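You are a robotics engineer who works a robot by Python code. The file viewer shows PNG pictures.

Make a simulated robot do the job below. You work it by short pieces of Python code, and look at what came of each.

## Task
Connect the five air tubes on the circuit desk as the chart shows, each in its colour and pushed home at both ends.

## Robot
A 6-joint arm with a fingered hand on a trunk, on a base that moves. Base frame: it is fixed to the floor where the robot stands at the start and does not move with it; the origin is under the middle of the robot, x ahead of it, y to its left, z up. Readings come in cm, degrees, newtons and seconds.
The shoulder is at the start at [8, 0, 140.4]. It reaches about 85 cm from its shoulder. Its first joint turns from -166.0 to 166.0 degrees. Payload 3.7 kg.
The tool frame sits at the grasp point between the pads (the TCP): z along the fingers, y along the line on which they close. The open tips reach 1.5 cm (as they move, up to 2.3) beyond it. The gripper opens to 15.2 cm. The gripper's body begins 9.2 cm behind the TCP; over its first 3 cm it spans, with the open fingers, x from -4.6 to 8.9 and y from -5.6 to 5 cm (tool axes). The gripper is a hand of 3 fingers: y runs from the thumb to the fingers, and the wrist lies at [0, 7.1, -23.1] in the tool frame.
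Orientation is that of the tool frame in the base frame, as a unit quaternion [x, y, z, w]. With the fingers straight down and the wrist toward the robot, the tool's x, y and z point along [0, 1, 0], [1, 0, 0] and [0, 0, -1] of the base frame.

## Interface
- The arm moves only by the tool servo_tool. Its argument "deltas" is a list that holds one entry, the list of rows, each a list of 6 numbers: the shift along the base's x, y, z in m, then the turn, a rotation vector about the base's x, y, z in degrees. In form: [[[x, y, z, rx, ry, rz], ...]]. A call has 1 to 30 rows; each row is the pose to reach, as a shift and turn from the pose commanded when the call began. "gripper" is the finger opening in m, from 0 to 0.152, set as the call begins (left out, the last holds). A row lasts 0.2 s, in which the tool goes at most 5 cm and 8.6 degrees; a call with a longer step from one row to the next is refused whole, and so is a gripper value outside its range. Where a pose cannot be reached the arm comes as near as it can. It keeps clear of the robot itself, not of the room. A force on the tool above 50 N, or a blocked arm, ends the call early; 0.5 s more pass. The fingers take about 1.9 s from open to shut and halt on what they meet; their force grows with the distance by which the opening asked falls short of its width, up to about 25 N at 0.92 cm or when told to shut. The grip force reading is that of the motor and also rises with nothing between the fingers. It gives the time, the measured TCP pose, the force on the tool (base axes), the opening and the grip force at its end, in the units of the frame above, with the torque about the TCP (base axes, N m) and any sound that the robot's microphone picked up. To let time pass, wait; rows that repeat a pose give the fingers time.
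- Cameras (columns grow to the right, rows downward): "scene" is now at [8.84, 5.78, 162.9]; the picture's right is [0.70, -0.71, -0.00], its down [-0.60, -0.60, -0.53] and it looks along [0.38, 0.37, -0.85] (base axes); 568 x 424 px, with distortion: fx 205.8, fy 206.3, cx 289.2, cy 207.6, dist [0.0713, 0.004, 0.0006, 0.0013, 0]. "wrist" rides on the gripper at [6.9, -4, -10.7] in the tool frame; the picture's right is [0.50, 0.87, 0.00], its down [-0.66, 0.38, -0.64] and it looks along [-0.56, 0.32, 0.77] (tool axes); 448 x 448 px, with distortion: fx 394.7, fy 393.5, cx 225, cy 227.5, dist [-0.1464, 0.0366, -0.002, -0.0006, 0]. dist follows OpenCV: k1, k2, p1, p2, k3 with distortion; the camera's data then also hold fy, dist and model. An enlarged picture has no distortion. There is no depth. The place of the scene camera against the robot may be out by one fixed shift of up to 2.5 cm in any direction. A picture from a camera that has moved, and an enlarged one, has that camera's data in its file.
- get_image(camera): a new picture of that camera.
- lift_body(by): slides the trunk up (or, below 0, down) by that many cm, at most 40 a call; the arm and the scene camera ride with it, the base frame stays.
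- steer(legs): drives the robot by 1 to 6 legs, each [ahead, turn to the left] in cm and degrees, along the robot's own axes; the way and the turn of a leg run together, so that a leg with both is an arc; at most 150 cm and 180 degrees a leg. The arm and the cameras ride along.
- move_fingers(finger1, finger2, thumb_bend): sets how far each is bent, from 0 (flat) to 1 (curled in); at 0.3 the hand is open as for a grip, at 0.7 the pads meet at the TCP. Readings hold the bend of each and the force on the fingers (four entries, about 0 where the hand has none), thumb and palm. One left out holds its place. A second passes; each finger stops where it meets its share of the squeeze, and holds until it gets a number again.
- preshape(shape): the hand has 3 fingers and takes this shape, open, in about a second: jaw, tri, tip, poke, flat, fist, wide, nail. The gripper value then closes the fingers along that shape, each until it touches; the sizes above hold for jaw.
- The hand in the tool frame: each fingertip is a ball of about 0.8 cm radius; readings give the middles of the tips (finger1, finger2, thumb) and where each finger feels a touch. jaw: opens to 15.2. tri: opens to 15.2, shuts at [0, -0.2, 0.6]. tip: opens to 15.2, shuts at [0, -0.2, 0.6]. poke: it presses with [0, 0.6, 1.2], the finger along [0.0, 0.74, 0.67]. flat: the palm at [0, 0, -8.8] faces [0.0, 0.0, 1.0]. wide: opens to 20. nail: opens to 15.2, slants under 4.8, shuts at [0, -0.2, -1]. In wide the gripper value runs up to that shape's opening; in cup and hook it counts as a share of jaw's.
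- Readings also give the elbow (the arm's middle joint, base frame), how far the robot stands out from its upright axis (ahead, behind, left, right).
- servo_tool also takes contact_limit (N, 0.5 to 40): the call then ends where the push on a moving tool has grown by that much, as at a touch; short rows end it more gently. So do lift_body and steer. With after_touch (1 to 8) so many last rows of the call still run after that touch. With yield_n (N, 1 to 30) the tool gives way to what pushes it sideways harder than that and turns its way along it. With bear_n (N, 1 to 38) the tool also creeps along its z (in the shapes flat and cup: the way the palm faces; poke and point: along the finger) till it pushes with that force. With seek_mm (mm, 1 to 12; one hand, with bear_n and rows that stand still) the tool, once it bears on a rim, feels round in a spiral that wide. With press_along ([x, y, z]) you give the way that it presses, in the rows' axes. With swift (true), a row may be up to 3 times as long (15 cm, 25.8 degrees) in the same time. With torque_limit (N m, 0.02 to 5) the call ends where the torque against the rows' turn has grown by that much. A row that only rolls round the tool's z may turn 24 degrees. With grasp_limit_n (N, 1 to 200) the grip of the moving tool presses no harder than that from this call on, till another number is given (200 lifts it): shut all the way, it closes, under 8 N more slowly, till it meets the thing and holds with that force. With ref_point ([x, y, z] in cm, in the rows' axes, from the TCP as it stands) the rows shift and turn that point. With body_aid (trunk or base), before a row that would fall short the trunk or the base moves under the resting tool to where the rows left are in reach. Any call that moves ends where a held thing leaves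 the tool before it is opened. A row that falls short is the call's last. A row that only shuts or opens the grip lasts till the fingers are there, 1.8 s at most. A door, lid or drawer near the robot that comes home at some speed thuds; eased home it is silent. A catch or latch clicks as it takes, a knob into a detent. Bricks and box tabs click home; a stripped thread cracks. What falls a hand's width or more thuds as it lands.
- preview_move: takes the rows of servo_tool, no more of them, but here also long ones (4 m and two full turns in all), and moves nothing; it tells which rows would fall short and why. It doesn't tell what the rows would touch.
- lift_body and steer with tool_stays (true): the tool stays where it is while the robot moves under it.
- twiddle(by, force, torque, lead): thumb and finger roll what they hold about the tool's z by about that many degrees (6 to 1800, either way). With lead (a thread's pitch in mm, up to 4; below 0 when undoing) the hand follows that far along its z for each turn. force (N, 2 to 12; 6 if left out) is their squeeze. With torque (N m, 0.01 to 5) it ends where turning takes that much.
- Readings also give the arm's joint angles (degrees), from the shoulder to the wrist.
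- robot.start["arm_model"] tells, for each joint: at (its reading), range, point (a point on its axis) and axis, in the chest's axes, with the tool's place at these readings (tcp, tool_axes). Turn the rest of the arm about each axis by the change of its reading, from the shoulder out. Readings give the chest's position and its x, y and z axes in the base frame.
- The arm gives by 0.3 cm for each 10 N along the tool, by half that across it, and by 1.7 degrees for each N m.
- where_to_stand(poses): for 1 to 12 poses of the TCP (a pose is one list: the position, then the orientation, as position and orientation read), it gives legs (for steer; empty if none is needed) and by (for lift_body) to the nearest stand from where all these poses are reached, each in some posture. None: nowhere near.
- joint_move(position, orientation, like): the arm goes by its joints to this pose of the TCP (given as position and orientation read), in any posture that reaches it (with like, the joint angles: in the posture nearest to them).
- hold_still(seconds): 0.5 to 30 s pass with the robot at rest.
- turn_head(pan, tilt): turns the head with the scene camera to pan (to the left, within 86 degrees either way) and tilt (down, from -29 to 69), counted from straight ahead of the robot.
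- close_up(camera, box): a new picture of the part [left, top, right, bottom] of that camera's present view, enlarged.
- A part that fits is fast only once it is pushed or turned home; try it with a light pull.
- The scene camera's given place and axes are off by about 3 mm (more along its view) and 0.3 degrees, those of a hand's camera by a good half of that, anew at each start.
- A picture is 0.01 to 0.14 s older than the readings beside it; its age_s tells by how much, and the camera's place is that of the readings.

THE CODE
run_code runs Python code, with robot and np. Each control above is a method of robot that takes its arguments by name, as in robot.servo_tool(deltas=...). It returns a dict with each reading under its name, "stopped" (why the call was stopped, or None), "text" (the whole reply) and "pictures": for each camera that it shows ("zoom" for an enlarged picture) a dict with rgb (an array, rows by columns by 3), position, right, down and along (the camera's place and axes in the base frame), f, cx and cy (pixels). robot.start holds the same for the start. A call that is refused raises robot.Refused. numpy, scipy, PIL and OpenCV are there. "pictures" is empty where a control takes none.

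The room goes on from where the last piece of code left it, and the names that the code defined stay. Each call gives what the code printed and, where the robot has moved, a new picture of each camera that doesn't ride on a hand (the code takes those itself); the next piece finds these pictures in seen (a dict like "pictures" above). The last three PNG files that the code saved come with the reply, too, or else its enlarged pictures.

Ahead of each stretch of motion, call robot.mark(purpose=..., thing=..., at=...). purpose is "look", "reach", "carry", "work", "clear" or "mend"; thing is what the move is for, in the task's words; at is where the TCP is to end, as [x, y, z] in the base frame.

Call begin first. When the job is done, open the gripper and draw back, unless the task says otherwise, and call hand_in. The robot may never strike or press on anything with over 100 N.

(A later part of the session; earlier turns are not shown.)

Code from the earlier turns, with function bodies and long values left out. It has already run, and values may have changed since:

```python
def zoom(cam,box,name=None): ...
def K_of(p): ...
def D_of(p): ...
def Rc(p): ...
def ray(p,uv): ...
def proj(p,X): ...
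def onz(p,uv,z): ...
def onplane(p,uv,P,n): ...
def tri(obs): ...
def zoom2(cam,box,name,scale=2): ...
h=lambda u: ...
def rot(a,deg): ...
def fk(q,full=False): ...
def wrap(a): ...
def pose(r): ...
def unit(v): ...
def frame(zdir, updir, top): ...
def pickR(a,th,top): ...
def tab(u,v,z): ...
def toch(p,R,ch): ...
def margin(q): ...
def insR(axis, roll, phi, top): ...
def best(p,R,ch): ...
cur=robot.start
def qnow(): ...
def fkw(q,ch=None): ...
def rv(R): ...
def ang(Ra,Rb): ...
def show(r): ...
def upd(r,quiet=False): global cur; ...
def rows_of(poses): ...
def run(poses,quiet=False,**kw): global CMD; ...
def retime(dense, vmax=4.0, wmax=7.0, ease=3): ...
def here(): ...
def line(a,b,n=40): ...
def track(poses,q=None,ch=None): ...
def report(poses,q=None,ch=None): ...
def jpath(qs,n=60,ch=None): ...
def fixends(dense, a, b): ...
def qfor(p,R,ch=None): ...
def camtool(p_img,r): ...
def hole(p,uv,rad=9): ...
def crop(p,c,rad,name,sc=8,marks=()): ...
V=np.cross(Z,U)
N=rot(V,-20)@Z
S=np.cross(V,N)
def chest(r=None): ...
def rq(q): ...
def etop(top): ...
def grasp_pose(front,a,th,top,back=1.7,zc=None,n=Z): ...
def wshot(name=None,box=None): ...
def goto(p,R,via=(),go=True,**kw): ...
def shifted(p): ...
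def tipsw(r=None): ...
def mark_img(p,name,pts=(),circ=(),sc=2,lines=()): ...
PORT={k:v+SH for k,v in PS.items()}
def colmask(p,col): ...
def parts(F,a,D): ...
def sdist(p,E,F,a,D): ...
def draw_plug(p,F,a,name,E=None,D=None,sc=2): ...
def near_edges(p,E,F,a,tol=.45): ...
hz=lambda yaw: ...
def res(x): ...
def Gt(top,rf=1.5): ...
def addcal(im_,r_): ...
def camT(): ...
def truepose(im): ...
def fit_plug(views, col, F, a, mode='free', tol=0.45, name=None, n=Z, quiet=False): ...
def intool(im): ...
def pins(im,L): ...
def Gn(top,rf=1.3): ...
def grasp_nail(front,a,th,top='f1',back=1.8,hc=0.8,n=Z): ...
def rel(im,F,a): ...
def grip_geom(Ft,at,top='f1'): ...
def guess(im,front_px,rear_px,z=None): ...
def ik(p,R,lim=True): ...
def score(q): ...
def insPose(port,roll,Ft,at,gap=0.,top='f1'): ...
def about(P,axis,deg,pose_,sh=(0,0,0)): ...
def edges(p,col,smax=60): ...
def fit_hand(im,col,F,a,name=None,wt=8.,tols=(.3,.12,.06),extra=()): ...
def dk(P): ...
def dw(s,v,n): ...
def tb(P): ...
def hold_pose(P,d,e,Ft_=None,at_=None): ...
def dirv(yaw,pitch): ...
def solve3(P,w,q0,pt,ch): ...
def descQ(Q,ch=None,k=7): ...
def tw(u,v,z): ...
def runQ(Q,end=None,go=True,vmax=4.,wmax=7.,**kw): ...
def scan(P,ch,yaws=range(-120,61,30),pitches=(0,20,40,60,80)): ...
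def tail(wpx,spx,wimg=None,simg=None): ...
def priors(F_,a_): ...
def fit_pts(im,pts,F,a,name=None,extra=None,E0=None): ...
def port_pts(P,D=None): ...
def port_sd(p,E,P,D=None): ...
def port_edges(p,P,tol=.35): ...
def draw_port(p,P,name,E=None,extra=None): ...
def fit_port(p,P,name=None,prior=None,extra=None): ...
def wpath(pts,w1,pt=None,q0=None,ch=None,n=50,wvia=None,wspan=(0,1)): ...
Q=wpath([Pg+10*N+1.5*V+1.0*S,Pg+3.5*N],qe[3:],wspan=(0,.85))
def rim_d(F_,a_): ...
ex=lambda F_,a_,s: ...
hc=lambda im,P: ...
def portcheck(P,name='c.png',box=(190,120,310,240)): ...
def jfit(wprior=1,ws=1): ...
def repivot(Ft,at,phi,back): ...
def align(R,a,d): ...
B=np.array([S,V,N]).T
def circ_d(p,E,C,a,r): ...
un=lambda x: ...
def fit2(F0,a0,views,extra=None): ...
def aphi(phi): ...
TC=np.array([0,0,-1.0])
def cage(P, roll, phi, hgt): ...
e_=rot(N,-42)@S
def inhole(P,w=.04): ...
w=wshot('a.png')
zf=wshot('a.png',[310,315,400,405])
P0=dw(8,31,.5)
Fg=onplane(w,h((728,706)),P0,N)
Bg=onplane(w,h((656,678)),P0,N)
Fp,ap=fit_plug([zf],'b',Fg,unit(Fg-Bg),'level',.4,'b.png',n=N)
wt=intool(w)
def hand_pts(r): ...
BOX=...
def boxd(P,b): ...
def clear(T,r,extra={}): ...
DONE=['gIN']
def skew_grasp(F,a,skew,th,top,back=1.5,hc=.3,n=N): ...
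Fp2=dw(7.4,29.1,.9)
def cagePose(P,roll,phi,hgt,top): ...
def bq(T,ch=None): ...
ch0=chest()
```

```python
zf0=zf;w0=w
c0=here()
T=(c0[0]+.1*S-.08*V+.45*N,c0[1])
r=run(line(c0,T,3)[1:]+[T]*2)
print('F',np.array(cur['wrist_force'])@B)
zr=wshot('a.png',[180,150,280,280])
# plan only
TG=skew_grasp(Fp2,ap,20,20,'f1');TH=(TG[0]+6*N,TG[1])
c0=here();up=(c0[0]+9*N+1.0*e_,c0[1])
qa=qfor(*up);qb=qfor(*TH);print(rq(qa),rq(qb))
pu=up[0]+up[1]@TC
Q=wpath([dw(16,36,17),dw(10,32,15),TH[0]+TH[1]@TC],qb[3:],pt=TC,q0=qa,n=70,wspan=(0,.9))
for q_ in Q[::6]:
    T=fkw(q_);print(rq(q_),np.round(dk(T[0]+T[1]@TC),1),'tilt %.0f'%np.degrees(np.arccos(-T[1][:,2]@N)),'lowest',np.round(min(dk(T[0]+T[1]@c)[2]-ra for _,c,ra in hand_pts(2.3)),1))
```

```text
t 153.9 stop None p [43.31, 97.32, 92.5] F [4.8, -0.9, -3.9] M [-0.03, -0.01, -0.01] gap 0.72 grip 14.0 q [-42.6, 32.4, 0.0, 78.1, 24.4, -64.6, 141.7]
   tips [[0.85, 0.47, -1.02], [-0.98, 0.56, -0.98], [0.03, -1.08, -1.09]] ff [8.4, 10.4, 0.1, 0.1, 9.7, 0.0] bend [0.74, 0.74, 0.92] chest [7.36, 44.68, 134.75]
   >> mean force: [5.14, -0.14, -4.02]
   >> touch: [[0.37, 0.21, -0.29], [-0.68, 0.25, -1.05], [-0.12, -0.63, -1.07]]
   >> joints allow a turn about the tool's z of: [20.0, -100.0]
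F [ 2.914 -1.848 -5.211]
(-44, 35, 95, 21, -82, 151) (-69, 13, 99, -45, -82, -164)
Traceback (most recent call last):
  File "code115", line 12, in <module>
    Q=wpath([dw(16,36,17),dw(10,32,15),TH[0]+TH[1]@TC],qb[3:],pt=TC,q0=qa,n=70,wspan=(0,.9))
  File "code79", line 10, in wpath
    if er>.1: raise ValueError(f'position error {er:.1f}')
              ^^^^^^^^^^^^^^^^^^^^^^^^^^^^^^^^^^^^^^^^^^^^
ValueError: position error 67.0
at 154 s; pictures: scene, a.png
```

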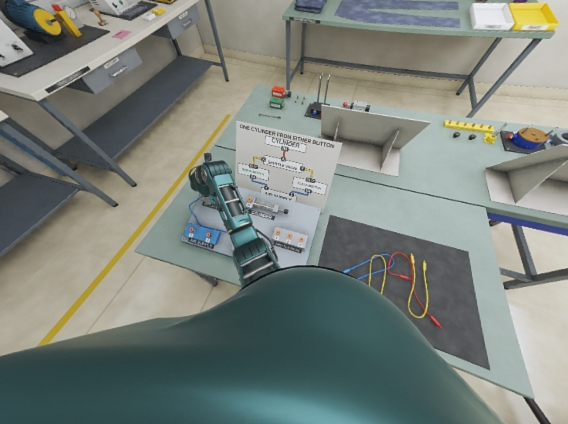

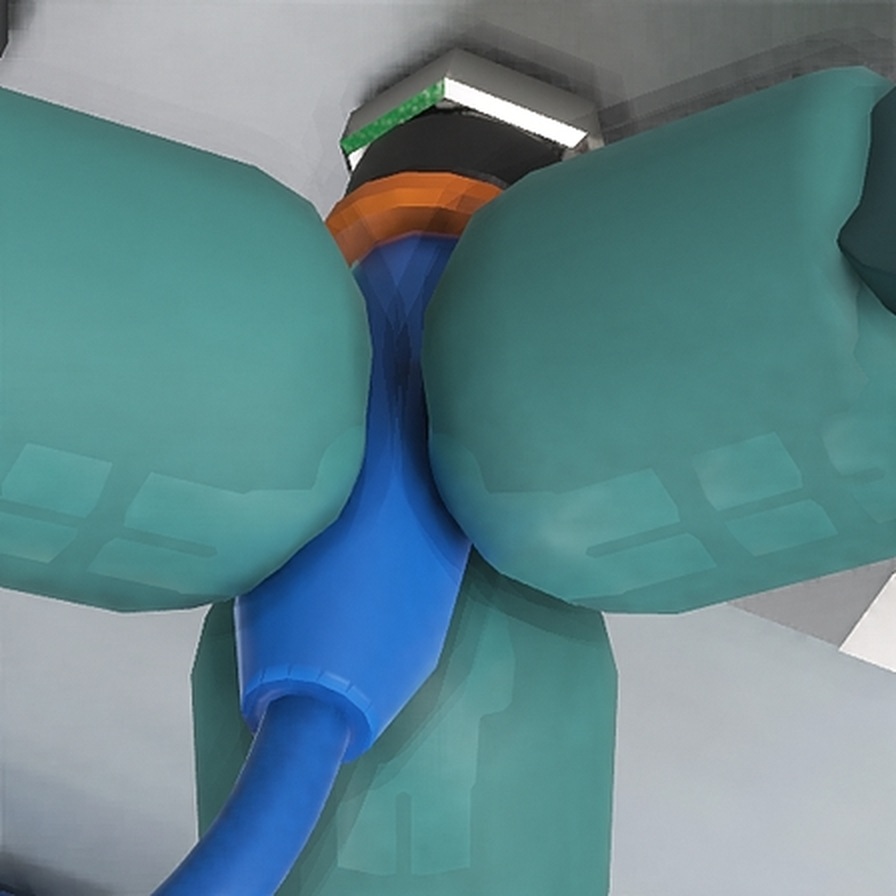

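```python
def descP(dense,k=12,r=2.3,ch=None):
    Q=track(dense,ch=ch)
    for i in np.linspace(0,len(dense)-1,k).astype(int):
        T=dense[i];P=T[0]+T[1]@TC
        print(rq(Q[i]) if not np.isnan(Q[i][0]) else None,'desk',np.round(dk(P),1),'tab',np.round(tb(P),1),'tilt %.0f'%np.degrees(np.arccos(-T[1][:,2]@N)),'low n',np.round(min(dk(T[0]+T[1]@c)[2]-ra for _,c,ra in hand_pts(r)),1))
qm=(qa+qb)/2
for via in (qm,qm+np.array([5,0,-5,0,10,0])):
    descP(jpath([qa,via,qb],80));print()
```

```text
None desk [141.3  18.5 125. ] tab [ 90.   18.5 246.9] tilt 15 low n 123.6
None desk [ 92.8  60.6 161.8] tab [ 31.8  60.6 264.8] tilt 11 low n 160.6
None desk [ 24.7  88.1 171.5] tab [-35.5  88.1 250.7] tilt 29 low n 169.7
None desk [-46.   91.4 154. ] tab [-95.9  91.4 210. ] tilt 47 low n 151.3
None desk [-101.4   67.4  117.4] tab [-135.4   67.4  156.7] tilt 60 low n 113.0
None desk [-127.7   20.9   75.7] tab [-145.8   20.9  108.5] tilt 67 low n 70.0
None desk [-115.2  -43.1   40.9] tab [-122.3  -43.1   80.1] tilt 67 low n 35.2
None desk [-72.8 -89.6  33.8] tab [-80.  -89.6  87.9] tilt 59 low n 29.1
None desk [ -15.4 -111.3   51. ] tab [ -31.9 -111.3  123.7] tilt 46 low n 47.8
None desk [ 38.9 -99.4  86. ] tab [  7.1 -99.4 175.2] tilt 28 low n 84.2
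None desk [ 73.3 -55.2 125.7] tab [ 25.9 -55.2 224.2] tilt 11 low n 124.5
None desk [ 75.3  20.7 156.8] tab [ 17.1  20.7 254.1] tilt 20 low n 155.6

None desk [141.3  18.5 125. ] tab [ 90.   18.5 246.9] tilt 15 low n 123.6
None desk [ 93.1  55.5 162.1] tab [ 32.1  55.5 265.2] tilt 12 low n 160.8
None desk [ 25.9  83.9 171.1] tab [-34.2  83.9 250.7] tilt 31 low n 169.1
None desk [-44.7  91.9 150.5] tab [-93.5  91.9 207.2] tilt 50 low n 147.8
None desk [-100.8   72.8  109.2] tab [-132.1   72.8  149.2] tilt 64 low n 104.5
None desk [-128.3   28.7   63.2] tab [-142.1   28.7   96.5] tilt 71 low n 57.1
None desk [-117.2  -36.9   27.2] tab [-119.5  -36.9   66.5] tilt 70 low n 21.2
None desk [-75.3 -87.2  22.4] tab [-78.5 -87.2  76.4] tilt 61 low n 17.7
None desk [ -17.5 -112.    43.9] tab [ -31.4 -112.   116.3] tilt 46 low n 40.8
None desk [  37.5 -101.1   83. ] tab [   6.8 -101.1  171.9] tilt 28 low n 81.3
None desk [ 72.3 -56.1 125.1] tab [ 25.1 -56.1 223.4] tilt 10 low n 124.0
None desk [ 75.3  20.7 156.8] tab [ 17.1  20.7 254.1] tilt 20 low n 155.6
at 154 s; pictures: none, as the robot has not moved
```

```python
import types,dis
used={}
for k_,v_ in list(globals().items()):
    if isinstance(v_,types.FunctionType) and v_.__code__.co_filename.startswith('code'):
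        def names(co):
            o=set(i.argval for i in dis.get_instructions(co) if i.opname in('LOAD_GLOBAL',))
            for c_ in co.co_consts:
                if isinstance(c_,types.CodeType): o|=names(c_)
            return o
        for n_ in names(v_.__code__):
            if n_ in globals() and not callable(globals()[n_]) and not isinstance(globals()[n_],types.ModuleType): used.setdefault(n_,[]).append(k_)
print(used)
print(robot.start['arm_model'])
```

```text
{'robot': ['zoom', 'zoom2', 'run', 'wshot', 'runQ'], 'AX': ['fk'], 'P0': ['fk'], 'PT': ['fk'], 'Q0': ['fk'], 'R0': ['fk'], 'KIN': ['ik'], 'LIM': ['ik', 'margin'], 'ZA': ['ik'], 'ZP': ['ik'], 'WT': ['ik'], 'ZR': ['ik'], 'AZ': ['frame', 'etop'], 'Z': ['pickR', 'toch', 'fkw', 'pins', 'grip_geom', 'fit_hand', 'dirv', 'descQ', 'scan', 'fit_pts', 'jfit'], 'V': ['tab', 'dk', 'dw', 'tb', 'tw', 'port_pts', 'draw_port', 'portcheck', 'jfit', 'inhole'], 'FRb': ['tab'], 'U': ['tab', 'insR', 'tb', 'tw'], 'cur': ['chest', 'qnow', 'rows_of', 'here', 'tipsw', 'grip_geom', 'fit_hand', 'priors'], 'IDX': ['qnow'], 'LOG': ['upd'], 'CMD': ['rows_of', 'here'], 'SH': ['shifted'], 'TH_': ['parts', 'port_pts', 'draw_port'], 'DIM': ['draw_plug', 'near_edges', 'fit_plug', 'fit_hand', 'fit_pts', 'ex', 'draw_port', 'rim_d', 'portcheck', 'jfit', 'fit2'], 'Ey': ['res'], 'ZM': ['res', 'guess'], 'Eb': ['res'], 'keys': ['res'], 'zy': ['res'], 'zb': ['res'], 'CT': ['addcal', 'camT', 'f_'], 'S': ['insPose', 'dk', 'dw', 'port_pts', 'draw_port', 'portcheck', 'jfit', 'fit2', 'inhole'], 'N': ['insPose', 'dk', 'dw', 'port_pts', 'portcheck', 'jfit', 'inhole', 'descP'], 'O_': ['dk', 'dw'], 'Ft': ['hold_pose', 'wpath', 'descQ', 'portcheck', 'jfit', 'un'], 'at': ['hold_pose', 'descQ', 'portcheck', 'jfit', 'un'], 'HD': ['scan'], 'w_': ['tail'], 'zs':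 ['tail'], 'LAT': ['priors'], 'Er': ['ex'], 'piv': ['ex'], 'zrt': ['ex', 'rim_d'], 'PD': ['port_pts', 'draw_port'], 'Erim': ['rim_d'], 'Po': ['jfit'], 'zr': ['jfit'], 'tp': ['jfit'], 'q': ['jfit'], 'Es': ['jfit'], 'Ew': ['jfit'], 'e1': ['un'], 'e2': ['un'], 'TC': ['cage', 'cagePose', 'descP'], 'BOX': ['clear'], 'DONE': ['clear'], 'PORT': ['clear']}
{'at': [11.05, 57.61, 0.0, 18.3, -7.82, -115.17, -11.85], 'range': [[-164.0, 164.0], [-66.0, 124.0], [0.0, 0.0], [2.0, 147.0], [-164.0, 164.0], [-115.0, 55.0], [-172.0, 172.0]], 'point': [[7.99, 0.01, 9.83], [7.99, 0.0, 0.01], [16.48, -1.65, -5.48], [38.12, -5.88, -15.32], [45.25, -7.27, -20.76], [62.19, -10.58, -25.09], [57.7, -10.58, -30.45]], 'axis': [[0.0, 0.0, -1.0], [-0.1917, -0.9815, 0.0], [0.0, 0.0, 0.0], [-0.1917, -0.9815, 0.0], [0.9519, -0.1859, -0.2436], [-0.1574, -0.9787, 0.132], [-0.6427, 0.0, -0.7661]], 'slides': [False, False, False, False, False, False, False], 'tcp': [55.13, -10.58, -48.15], 'tool_axes': [[0.0001, 1.0, 0.0], [1.0, -0.0001, 0.0001], [0.0001, 0.0, -1.0]]}
at 154 s; pictures: none, as the robot has not moved
```

```python
P0=np.array(robot.start['arm_model']['tcp'],float)
print(fkw(qnow())[0]-pose(cur)[0], fkw(qa)[0]-up[0])
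RESERVED=set(used)
Q=wpath([dw(16,36,17),dw(10,32,15),TH[0]+TH[1]@TC],qb[3:],pt=TC,q0=qa,n=70,wspan=(0,.9))
descP([fkw(q_) for q_ in Q]);print()
descP(jpath([qa,qb],80))
```

```text
[0.003 0.076 0.129] [0.007 0.019 0.01 ]
(-44, 35, 95, 21, -82, 151) desk [21.  41.3 15.7] tab [ 14.4  41.3 102.9] tilt 15 low n 14.3
(-48, 27, 107, 17, -82, 132) desk [19.6 39.7 16.1] tab [ 13.   39.7 102.9] tilt 12 low n 14.9
(-53, 18, 116, 11, -82, 105) desk [18.3 38.3 16.5] tab [ 11.6  38.3 102.8] tilt 28 low n 14.4
(-57, 9, 121, 5, -82, 73) desk [17.  36.9 16.8] tab [ 10.2  36.9 102.6] tilt 47 low n 14.3
(-57, 1, 124, -4, -82, 31) desk [15.3 35.5 17.1] tab [  8.6  35.5 102.3] tilt 64 low n 12.1
(-54, -4, 127, -12, -82, -6) desk [13.5 34.3 16.9] tab [  6.9  34.3 101.6] tilt 69 low n 11.0
(-52, -5, 130, -20, -82, -44) desk [11.6 33.1 16.3] tab [  5.3  33.1 100.4] tilt 63 low n 11.2
(-54, -2, 131, -27, -82, -80) desk [10.3 32.2 15.4] tab [ 4.4 32.2 99. ] tilt 49 low n 12.4
(-59, 3, 127, -35, -82, -118) desk [ 9.5 31.4 13.8] tab [ 4.2 31.4 97.3] tilt 26 low n 12.2
(-65, 7, 119, -41, -82, -145) desk [ 8.8 30.8 12.2] tab [ 4.1 30.8 95.5] tilt 5 low n 11.2
(-70, 11, 108, -45, -82, -164) desk [ 8.2 30.3 10.1] tab [ 4.2 30.3 93.4] tilt 15 low n 9.0
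(-69, 13, 99, -45, -82, -164) desk [ 7.7 30.   7.4] tab [ 4.7 30.  90.7] tilt 20 low n 6.2

(-44, 35, 95, 21, -82, 151) desk [21.  41.3 15.7] tab [ 14.4  41.3 102.9] tilt 15 low n 14.3
(-47, 33, 96, 15, -82, 123) desk [24.1 40.3 14.1] tab [ 17.8  40.3 102.5] tilt 11 low n 12.9
(-49, 31, 96, 9, -82, 95) desk [26.7 40.7 14.3] tab [ 20.2  40.7 103.7] tilt 29 low n 12.5
(-51, 29, 96, 4, -82, 67) desk [27.8 42.6 15.7] tab [ 20.8  42.6 105.3] tilt 47 low n 13.0
(-53, 27, 97, -2, -82, 39) desk [26.8 45.3 17.2] tab [ 19.3  45.3 106.4] tilt 60 low n 12.9
(-55, 25, 97, -8, -82, 11) desk [23.6 48.  17.9] tab [ 16.1  48.  105.9] tilt 67 low n 12.2
(-58, 23, 97, -15, -82, -21) desk [18.1 49.7 16.9] tab [ 11.2  49.7 103.1] tilt 67 low n 11.2
(-60, 21, 98, -21, -82, -49) desk [12.8 49.1 14.6] tab [ 7.  49.1 99.1] tilt 59 low n 9.9
(-62, 19, 98, -27, -82, -76) desk [ 8.4 46.3 11.5] tab [ 3.9 46.3 94.8] tilt 46 low n 8.4
(-65, 17, 98, -32, -82, -104) desk [ 5.8 41.5  8.7] tab [ 2.5 41.5 91.2] tilt 28 low n 6.9
(-67, 15, 99, -38, -82, -132) desk [ 5.6 35.9  7. ] tab [ 2.8 35.9 89.6] tilt 11 low n 5.8
(-69, 13, 99, -45, -82, -164) desk [ 7.7 30.   7.4] tab [ 4.7 30.  90.7] tilt 20 low n 6.2
at 154 s; pictures: none, as the robot has not moved
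```

```python
c0=here()
robot.mark(purpose='clear',thing='blue tube plug in green button IN',at=[float(x) for x in up[0]])
c1=(c0[0]-.5*N,c0[1])
dense=line(c1,up,20)
rest=fixends([fkw(q_) for q_ in Q],up,TH)
path=[c1,c1]+retime(dense+rest[1:],3.5,7.8)
report(path)
r=run(path[:8],gripper=.03,contact_limit=12) if False else None
n1=next(i for i,T_ in enumerate(path) if (T_[0]-c1[0])@N>8.5)
print(n1,len(path))
r=run(path[:30],gripper=.03)
if not r['stopped']:
    robot.mark(purpose='reach',thing='free plug of the blue tube',at=[float(x) for x in TH[0]])
    r=run(path[30:],gripper=.018)
w=wshot('a.png')
```

```text
54 rows; qmin [ -70.   -5.   79.  -45.  -82. -164.] qmax [-43.  34. 131.  25. -65. 150.] end [ -69.   13.   99.  -45.  -82. -164.] maxstep 7.7
6 54
t 160.3 stop None p [34.86, 88.07, 100.91] F [-0.1, 0.4, -0.1] M [0.04, -0.02, 0.01] gap 2.81 grip 0.1 q [-53.2, -4.7, 0.0, 127.4, -14.1, -81.2, -17.8]
   tips [[1.9, 1.18, -0.96], [-2.01, 1.21, -1.03], [-0.02, -2.34, -1.06]] ff [0.0, 0.0, 0.0, 0.0, 0.0, 0.0] bend [0.68, 0.68, 0.54] chest [7.32, 44.59, 134.67]
   >> joints allow a turn about the tool's z of: [200.0, -140.0]
t 165.5 stop None p [34.05, 82.79, 89.62] F [0.6, 0.3, 0.1] M [0.02, 0.03, -0.03] gap 1.78 grip 0.0 q [-69.0, 13.4, 0.0, 98.6, -44.6, -81.9, -164.2]
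   tips [[1.51, 0.75, -0.97], [-1.47, 0.88, -1.05], [-0.06, -1.75, -1.08]] ff [0.1, 0.1, 0.0, 0.1, 0.1, 0.1] bend [0.71, 0.71, 0.57] chest [7.31, 44.6, 134.67]
   >> joints allow a turn about the tool's z of: [70.0, 0.0]
at 165 s; pictures: scene, a.png
```

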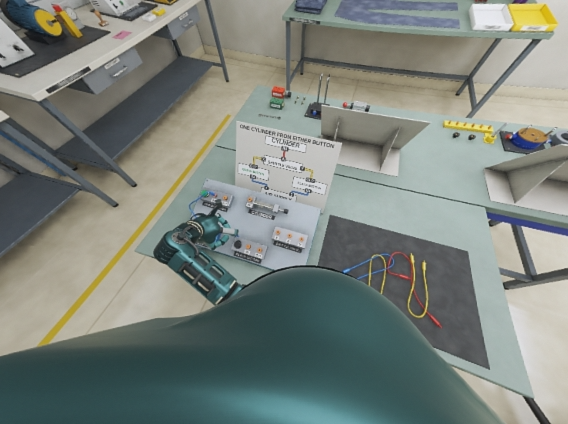

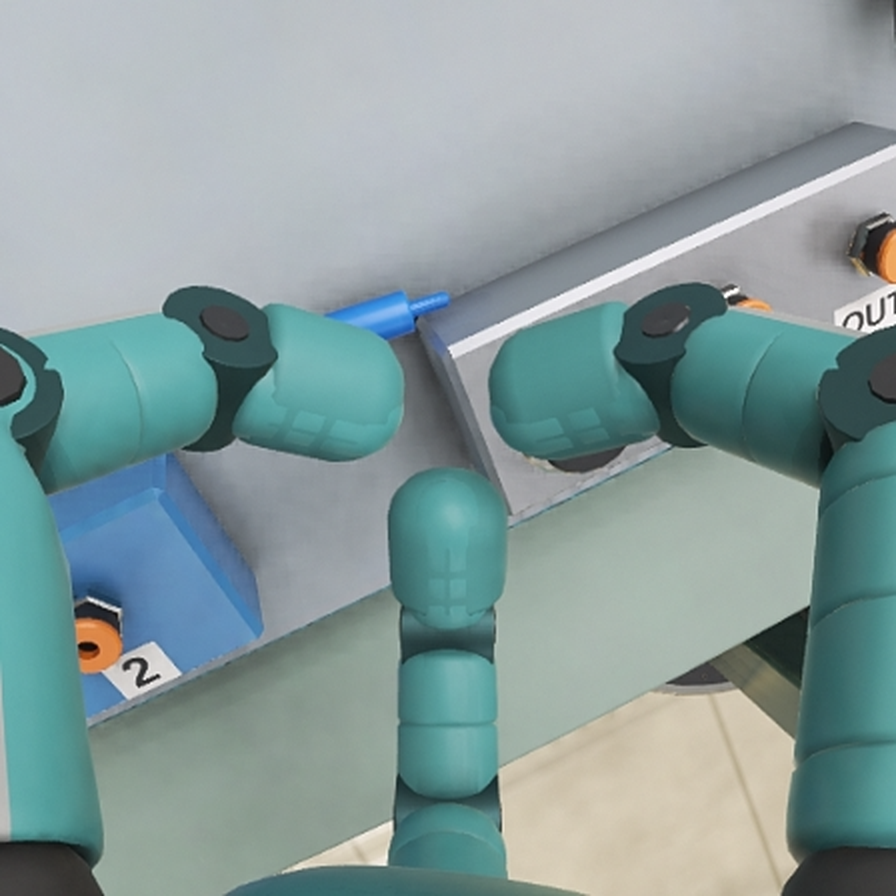

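```python
zf=wshot('a.png',[155,115,255,215])
Fq,aq=fit_plug([zf,zf0],'b',Fp,ap,'level',.5,'b.png',n=N);print(dk(Fq),aq@B)
Fq1,aq1=fit_plug([zf],'b',Fq,aq,'flat',.3,None,n=N);print(dk(Fq1),aq1@B)
zs=zoom2('scene',[185,170,265,250],'c.png')
print(dk(tri([(w,h((452,352))),(zf0,h((487,660)))])[0]),tri([(w,h((452,352))),(zf0,h((487,660)))])[1])
```

```text
fit level [35.707 82.678 84.546] [ 0.076 -0.996 -0.046] n 937 med 0.31
[ 7.51 29.18  0.99] [-0.134 -0.991 -0.   ]
fit flat [35.709 82.675 84.546] [ 0.078 -0.996 -0.045] n 436 med 0.28
[ 7.511 29.176  0.99 ] [-0.133 -0.991 -0.   ]
[ 7.099 28.934  3.017] [0.04708298546261988, 0.047082985462606794]
at 165 s; pictures: a.png, b.png, c.png
```

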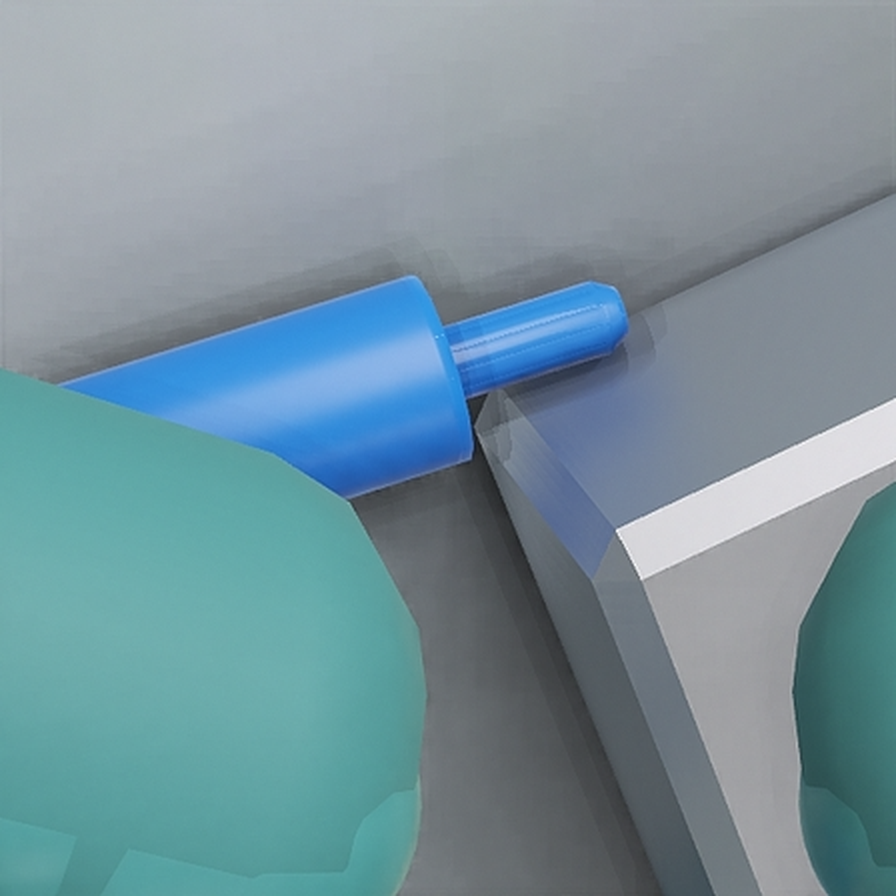

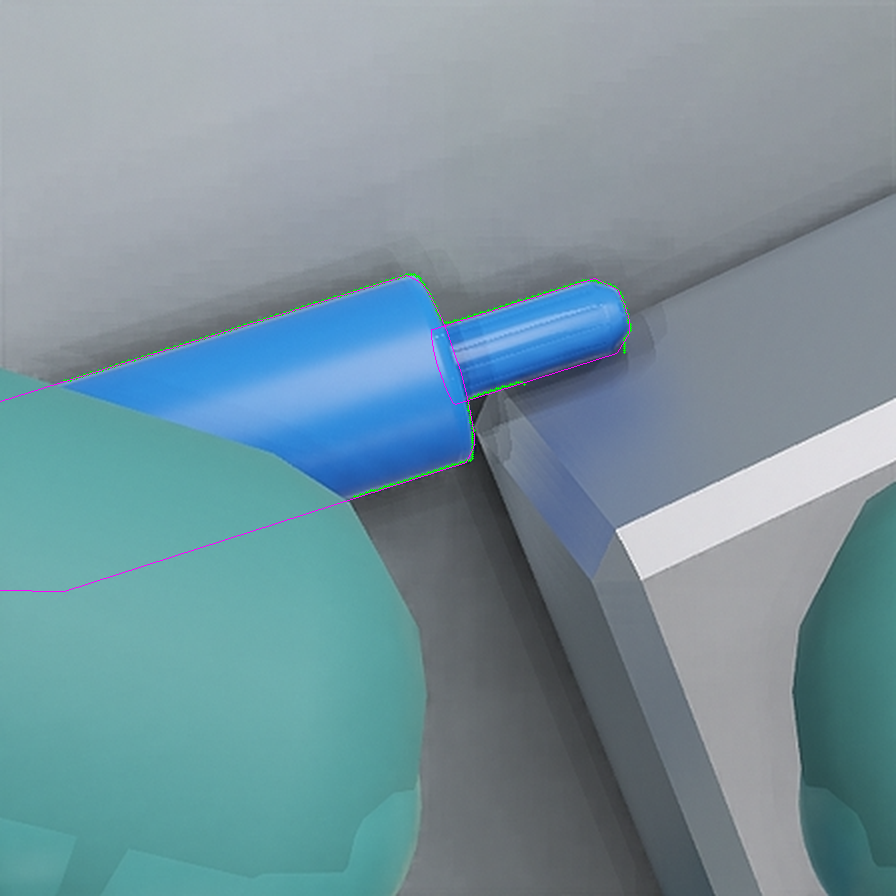

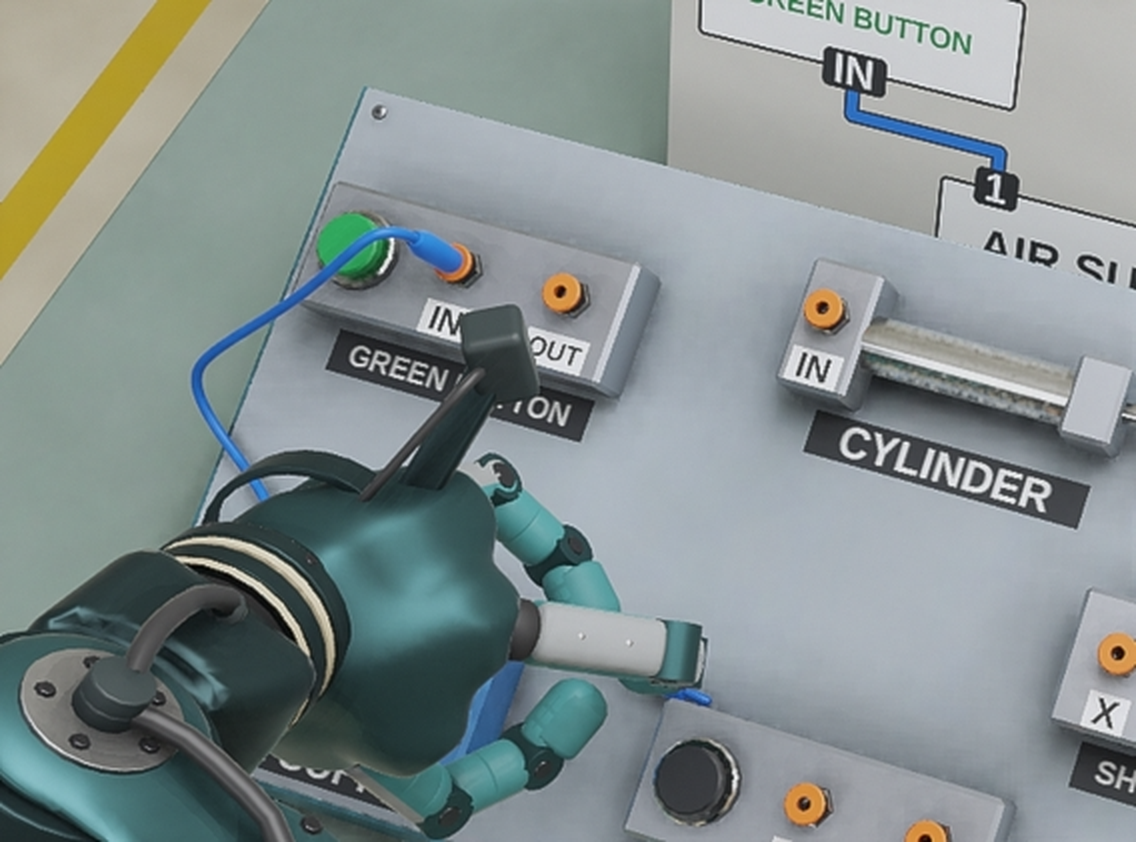

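```python
BOX['blk']=(2.4,7.25,15.5,29.15,3.05);BOX['sup']=(2.4,7.25,35.3,48.6,3.05)
for sk in (18,22,26):
  for back in (1.45,1.6):
    T=skew_grasp(Fq,aq,sk,20,'f1',back,.3);P_=[T[0]+T[1]@(1.72*etop(k)-np.array([0,0,1.])) for k in('f1','f2','th')]
    M=np.array([aq,np.cross(N,aq),N])
    print(sk,back,bq(T),clear(T,1.75),[np.round(M@(x-Fq),2) for x in P_])
```

```text
18 1.45 (16, (-66, 13, 87, -46, -72, -156)) [(-0.09, 'f1k', 'blk'), (0.06, 'f1d', 'blk'), (0.06, 'f1t', 'blk')] [array([0.67, 0.69, 1.11]), array([-1.18, -1.48,  0.23]), array([-2.1 ,  1.36,  0.23])]
18 1.6 (16, (-66, 14, 86, -46, -72, -156)) [(-0.07, 'f1k', 'blk'), (0.08, 'f1d', 'blk'), (0.08, 'f1t', 'blk')] [array([0.52, 0.69, 1.11]), array([-1.33, -1.48,  0.23]), array([-2.25,  1.36,  0.23])]
22 1.45 (12, (-66, 13, 88, -45, -70, -160)) [(0.17, 'f1k', 'blk'), (0.21, 'f1t', 'blk'), (0.27, 'f1d', 'blk')] [array([0.61, 0.83, 1.11]), array([-1.07, -1.46,  0.23]), array([-2.19,  1.31,  0.23])]
22 1.6 (12, (-66, 13, 87, -45, -70, -160)) [(0.19, 'f1k', 'blk'), (0.23, 'f1t', 'blk'), (0.29, 'f1d', 'blk')] [array([0.46, 0.83, 1.11]), array([-1.22, -1.46,  0.23]), array([-2.34,  1.31,  0.23])]
26 1.45 (8, (-66, 12, 89, -43, -69, -164)) [(0.36, 'f1t', 'blk'), (0.39, 'f2t', 'blk'), (0.43, 'f1k', 'blk')] [array([0.55, 0.98, 1.11]), array([-0.97, -1.43,  0.23]), array([-2.28,  1.25,  0.23])]
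26 1.6 (8, (-66, 12, 89, -43, -69, -164)) [(0.38, 'f1t', 'blk'), (0.45, 'f1k', 'blk'), (0.5, 'f1d', 'blk')] [array([0.4 , 0.98, 1.11]), array([-1.12, -1.43,  0.23]), array([-2.43,  1.25,  0.23])]
at 165 s; pictures: none, as the robot has not moved
```

```python
TG=skew_grasp(Fq+.06*np.cross(N,aq),aq,22,20,'f1',1.38,.3)
print(clear(TG,1.9),clear((TG[0]+1.5*N,TG[1]),1.9))
robot.mark(purpose='reach',thing='free plug of the blue tube',at=[float(x) for x in TG[0]])
T=(TG[0]+1.0*N,TG[1])
r=run(retime(line(here(),T),1.5,5,2),gripper=.021)
zf=wshot('a.png',[140,120,320,300]);tp=truepose(zf)
Fq2,aq2=fit_plug([zf],'b',Fq,aq,'flat',.3,'b.png',n=N);print(dk(Fq2),aq2@B)
print('err',(tp[0]-T[0])@B,ang(tp[1],T[1]))
M=np.array([aq2,np.cross(N,aq2),N]);print([np.round(M@(x-Fq2),2) for x in tipsw()])
```

```text
[(0.26, 'f1k', 'blk'), (0.3, 'f1t', 'blk'), (0.36, 'f1d', 'blk')] [(0.46, 'f1t', 'blk'), (0.46, 'f2t', 'blk'), (0.67, 'f2k', 'blk')]
t 167.2 stop None p [35.89, 83.09, 85.2] F [-0.2, -0.5, -0.9] M [-0.01, -0.03, 0.02] gap 2.08 grip 0.1 q [-66.3, 12.5, 0.0, 89.7, -44.1, -72.0, -161.0]
   tips [[1.68, 1.02, -1.01], [-1.65, 0.82, -0.97], [0.0, -1.94, -0.99]] ff [0.0, 0.1, 0.1, 0.0, 0.0, 0.1] bend [0.7, 0.71, 0.56] chest [7.31, 44.59, 134.67]
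   >> joints allow a turn about the tool's z of: [90.0, -10.0]
fit flat [35.756 82.622 84.559] [ 0.076 -0.996 -0.046] n 392 med 0.27
[ 7.549 29.115  0.99 ] [-0.135 -0.991 -0.   ]
err [ 0.043  0.044 -0.108] 0.3629653790587861
[array([0.93, 0.9 , 2.14]), array([-1.11, -1.53,  1.1 ]), array([-2.27,  1.47,  1.12])]
at 167 s; pictures: scene, a.png, b.png
```

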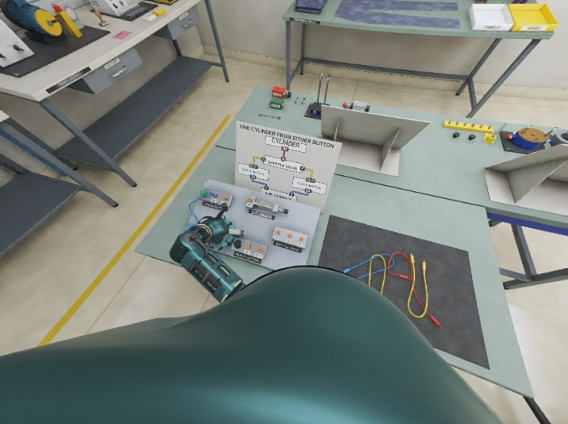

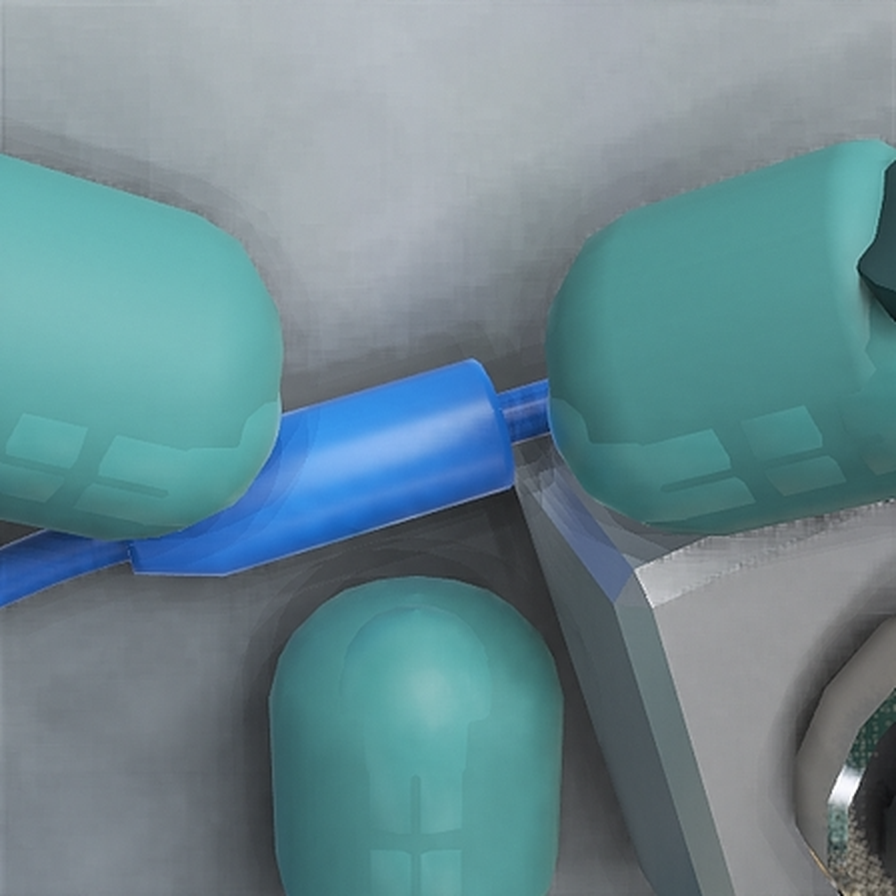

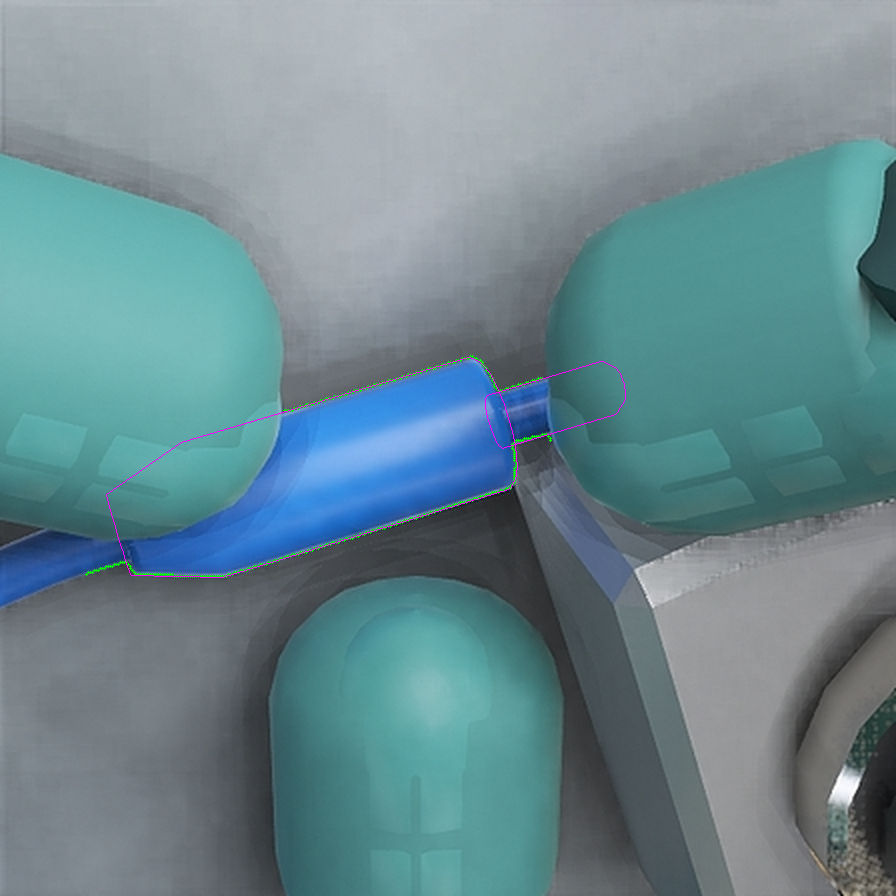

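```python
c0=here()
path=[(c0[0]-N*d+aq2*.06*min(1,d/.5),c0[1]) for d in (.25,.5,.7,.85,1.0,1.1,1.2,1.3)]
r=run(path,contact_limit=3)
zf=wshot('a.png',[140,120,320,300]);tp=truepose(zf)
Fq2,aq2=fit_plug([zf],'b',Fq2,aq2,'flat',.3,None,n=N);print(dk(Fq2),aq2@B)
print('F',np.array(cur['wrist_force'])@B)
M=np.array([aq2,np.cross(N,aq2),N]);print([np.round(M@(x-Fq2),2) for x in tipsw()])
```

```text
t 168.8 stop stopped in row 6: the force on the tool changed by as much as was asked; the commanded pose now lies on the row's line, as far along as the tool got p [36.09, 83.24, 84.54] F [0.2, 0.3, 1.0] M [0.01, 0.04, 0.01] gap 2.06 grip 0.0 q [-65.9, 12.6, 0.0, 88.2, -44.3, -70.7, -160.2]
   tips [[1.68, 1.02, -1.01], [-1.65, 0.82, -0.97], [0.0, -1.94, -0.99]] ff [0.0, 0.4, 0.1, 0.0, 1.0, 0.0] bend [0.7, 0.71, 0.57] chest [7.29, 44.58, 134.67]
   >> touch: [-, [-2.13, 0.69, -0.2], [-0.54, -2.23, -0.25]]
   >> joints allow a turn about the tool's z of: [90.0, -10.0]
   >> stopped in row 6: the force on the tool changed by as much as was asked; the commanded pose now lies on the row's line, as far along as the tool got
fit flat [35.544 82.611 84.483] [ 0.077 -0.996 -0.046] n 372 med 0.28
[ 7.325 29.148  0.99 ] [-0.133 -0.991 -0.   ]
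F [0.583 0.254 0.852]
[array([0.83, 1.09, 1.44]), array([-1.22, -1.33,  0.4 ]), array([-2.36,  1.68,  0.42])]
at 169 s; pictures: scene, a.png
```

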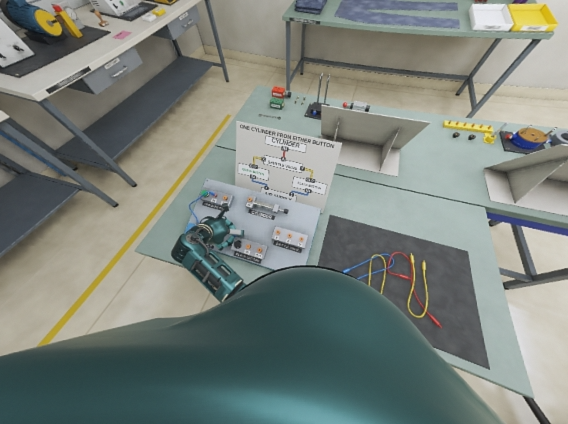

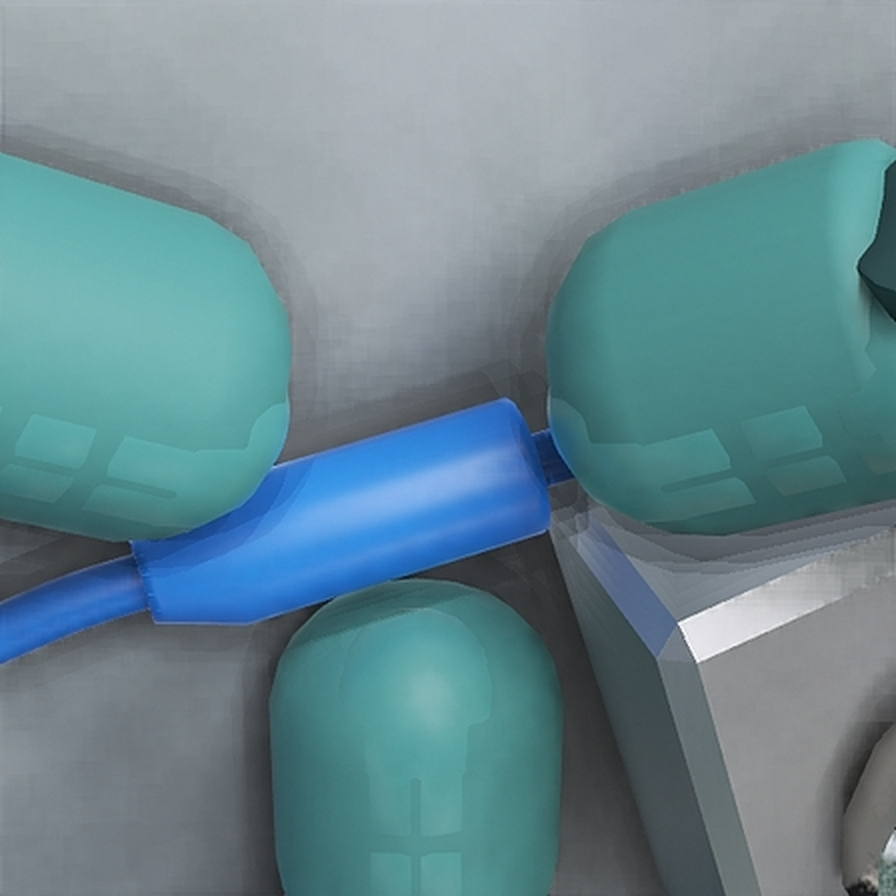

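```python
c0=here()
path=[(c0[0]-N*d,c0[1]) for d in (.02,.05,.09,.13,.16,.18,.18,.18,.18)]
r=run(path,gripper=0.0,grasp_limit_n=5)
print('F',np.array(cur['wrist_force'])@B)
zf=wshot('a.png',[140,120,320,300])
```

```text
t 170.7 stop None p [36.05, 83.08, 84.43] F [-1.1, -1.6, 2.9] M [-0.01, 0.01, 0.0] gap 0.87 grip 5.1 q [-65.8, 12.5, 0.0, 88.3, -44.2, -70.7, -160.4]
   tips [[0.89, 0.56, -1.04], [-1.24, 0.7, -0.98], [0.06, -1.19, -0.98]] ff [6.0, 5.5, 0.1, 0.0, 3.1, 0.0] bend [0.73, 0.72, 0.6] chest [7.28, 44.48, 134.73]
   >> mean force: [-1.0, -1.08, 3.2]
   >> touch: [[0.36, 0.66, -0.25], [-0.9, 0.23, -0.45], [-0.45, -0.69, -0.5]]
   >> joints allow a turn about the tool's z of: [90.0, -10.0]
F [-0.323 -1.346  3.204]
at 171 s; pictures: scene, a.png
```

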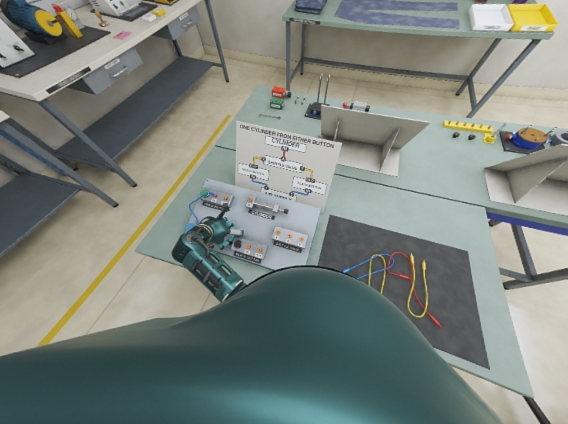

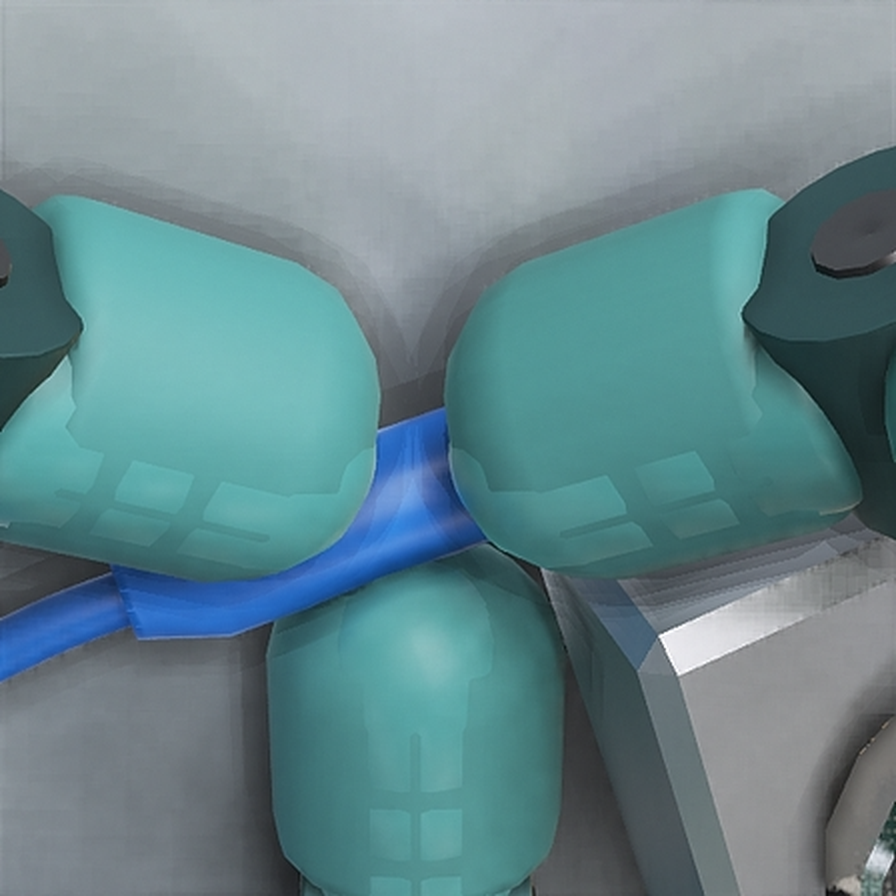

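```python
tp=truepose(zf)
Ew=np.array([h(u) for u in [(378,430),(410,418),(444,407),(112,567),(122,598),(134,637),(180,637),(230,635),(270,621),(340,594),(410,568),(483,540)]])
def flatprior(n0,nn=N,w=.03): return lambda F_,a_:[((F_-n0)@nn)/w,(a_@nn)/.02]
F3,a3=fit2(Fq2,aq2,[(zf,Ew,1,0)],flatprior(Fq2,N,.15));print(dk(F3),a3@B);draw_plug(zf,F3,a3,'a.png',Ew)
M=np.array([a3,np.cross(N,a3),N]);print([np.round(M@(x-F3),2) for x in tipsw()])
print([np.round(M@(tp[0]+tp[1]@np.array(x)-F3),2) for x in cur['fingertips']])
print([np.round(M@(tp[0]+tp[1]@np.array(x)-F3),2) for x in cur['touch']])
```

```text
[-0.4 -0.1 -0.6 -0.8 -0.3  1.   0.2  0.1  0.3 -0.4 -0.6 -1.2  0.   0.   0.  -1.  -0.2] sd [0.012 0.145 0.02  0.086 0.018]
[ 7.503 29.124  0.841] [-0.08  -0.997 -0.003]
[array([0.2 , 0.5 , 1.23]), array([-0.98, -1.16,  0.58]), array([-1.55,  1.07,  0.63])]
[array([0.14, 0.64, 1.32]), array([-1.04, -1.02,  0.66]), array([-1.61,  1.2 ,  0.72])]
[array([0.15, 0.26, 0.44]), array([-1.  , -0.4 ,  0.18]), array([-1.4 ,  0.54,  0.2 ])]
at 171 s; pictures: a.png
```

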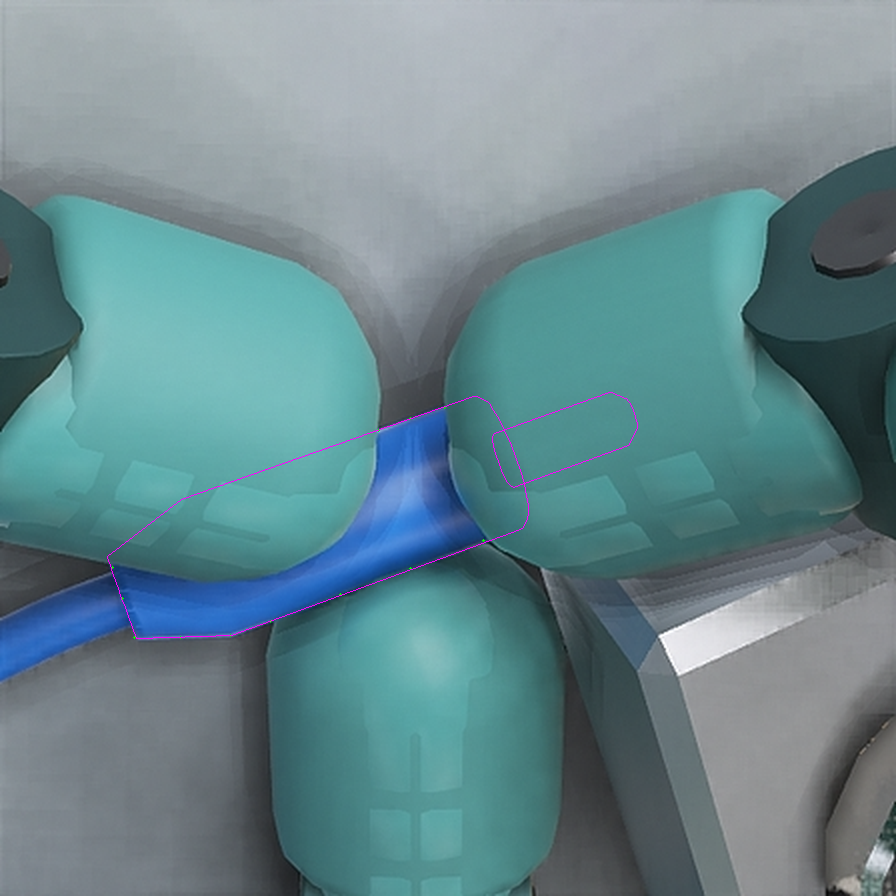

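```python
c0=here()
T=(c0[0]-.3*N,c0[1])
r=run([(c0[0]-.15*N,c0[1]),T,T],contact_limit=8)
c0=here()
r=run([c0]*3,grasp_limit_n=13)
print('F',np.array(cur['wrist_force'])@B)
zf=wshot('a.png',[140,120,320,300])
robot.mark(purpose='carry',thing='free plug of the blue tube to supply 1',at=[float(x) for x in c0[0]+3.3*N])
path=[(c0[0]+N*d+S*.25*max(0,d-.6),c0[1]) for d in (.2,.45,.75,1.1,1.5,2.0,2.5,3.0,3.3)]
r=run(path)
zf=wshot('b.png',[140,120,320,300])
```

```text
t 171.5 stop None p [36.07, 83.09, 84.39] F [-2.5, -3.9, 10.4] M [-0.03, 0.08, 0.02] gap 0.9 grip 4.9 q [-65.7, 12.6, 0.0, 87.9, -44.3, -70.4, -160.2]
   tips [[0.89, 0.56, -1.04], [-1.24, 0.7, -0.98], [0.06, -1.19, -0.98]] ff [10.3, 11.6, 0.0, 0.1, 3.7, 0.0] bend [0.73, 0.73, 0.6] chest [7.13, 44.44, 134.86]
   >> touch: [[0.35, 0.63, -0.27], [-1.08, 0.36, -0.33], [-0.46, -0.85, -0.61]]
   >> joints allow a turn about the tool's z of: [90.0, -10.0]
t 172.6 stop None p [36.16, 83.05, 84.33] F [-2.8, -4.0, 9.5] M [0.01, 0.12, 0.02] gap 0.89 grip 12.4 q [-65.7, 12.6, 0.0, 87.9, -44.2, -70.4, -160.2]
   tips [[0.89, 0.56, -1.04], [-1.24, 0.7, -0.98], [-0.06, -1.29, -1.1]] ff [14.1, 19.2, 0.0, 0.0, 8.4, 0.0] bend [0.74, 0.73, 0.6] chest [7.13, 44.44, 134.85]
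   >> mean force: [-3.21, -3.76, 8.86]
   >> touch: [[0.35, 0.6, -0.29], [-1.17, 0.34, -0.3], [-0.53, -0.74, -0.56]]
   >> joints allow a turn about the tool's z of: [90.0, -10.0]
F [-0.085 -3.354 10.141]
t 174.9 stop None p [35.86, 83.21, 87.31] F [0.9, 0.1, -0.3] M [0.0, -0.03, 0.0] gap 0.74 grip 8.7 q [-66.3, 12.9, 0.0, 94.0, -43.2, -75.4, -164.3]
   tips [[0.89, 0.56, -1.04], [-1.24, 0.72, -0.86], [-0.04, -1.15, -1.09]] ff [8.8, 11.9, 0.0, 0.0, 5.9, 0.0] bend [0.74, 0.72, 0.92] chest [7.36, 44.55, 134.74]
   >> touch: [[0.41, 0.39, -0.27], [-0.85, 0.31, -0.41], [-0.52, -0.61, -0.5]]
   >> joints allow a turn about the tool's z of: [80.0, 0.0]
at 175 s; pictures: scene, a.png, b.png
```

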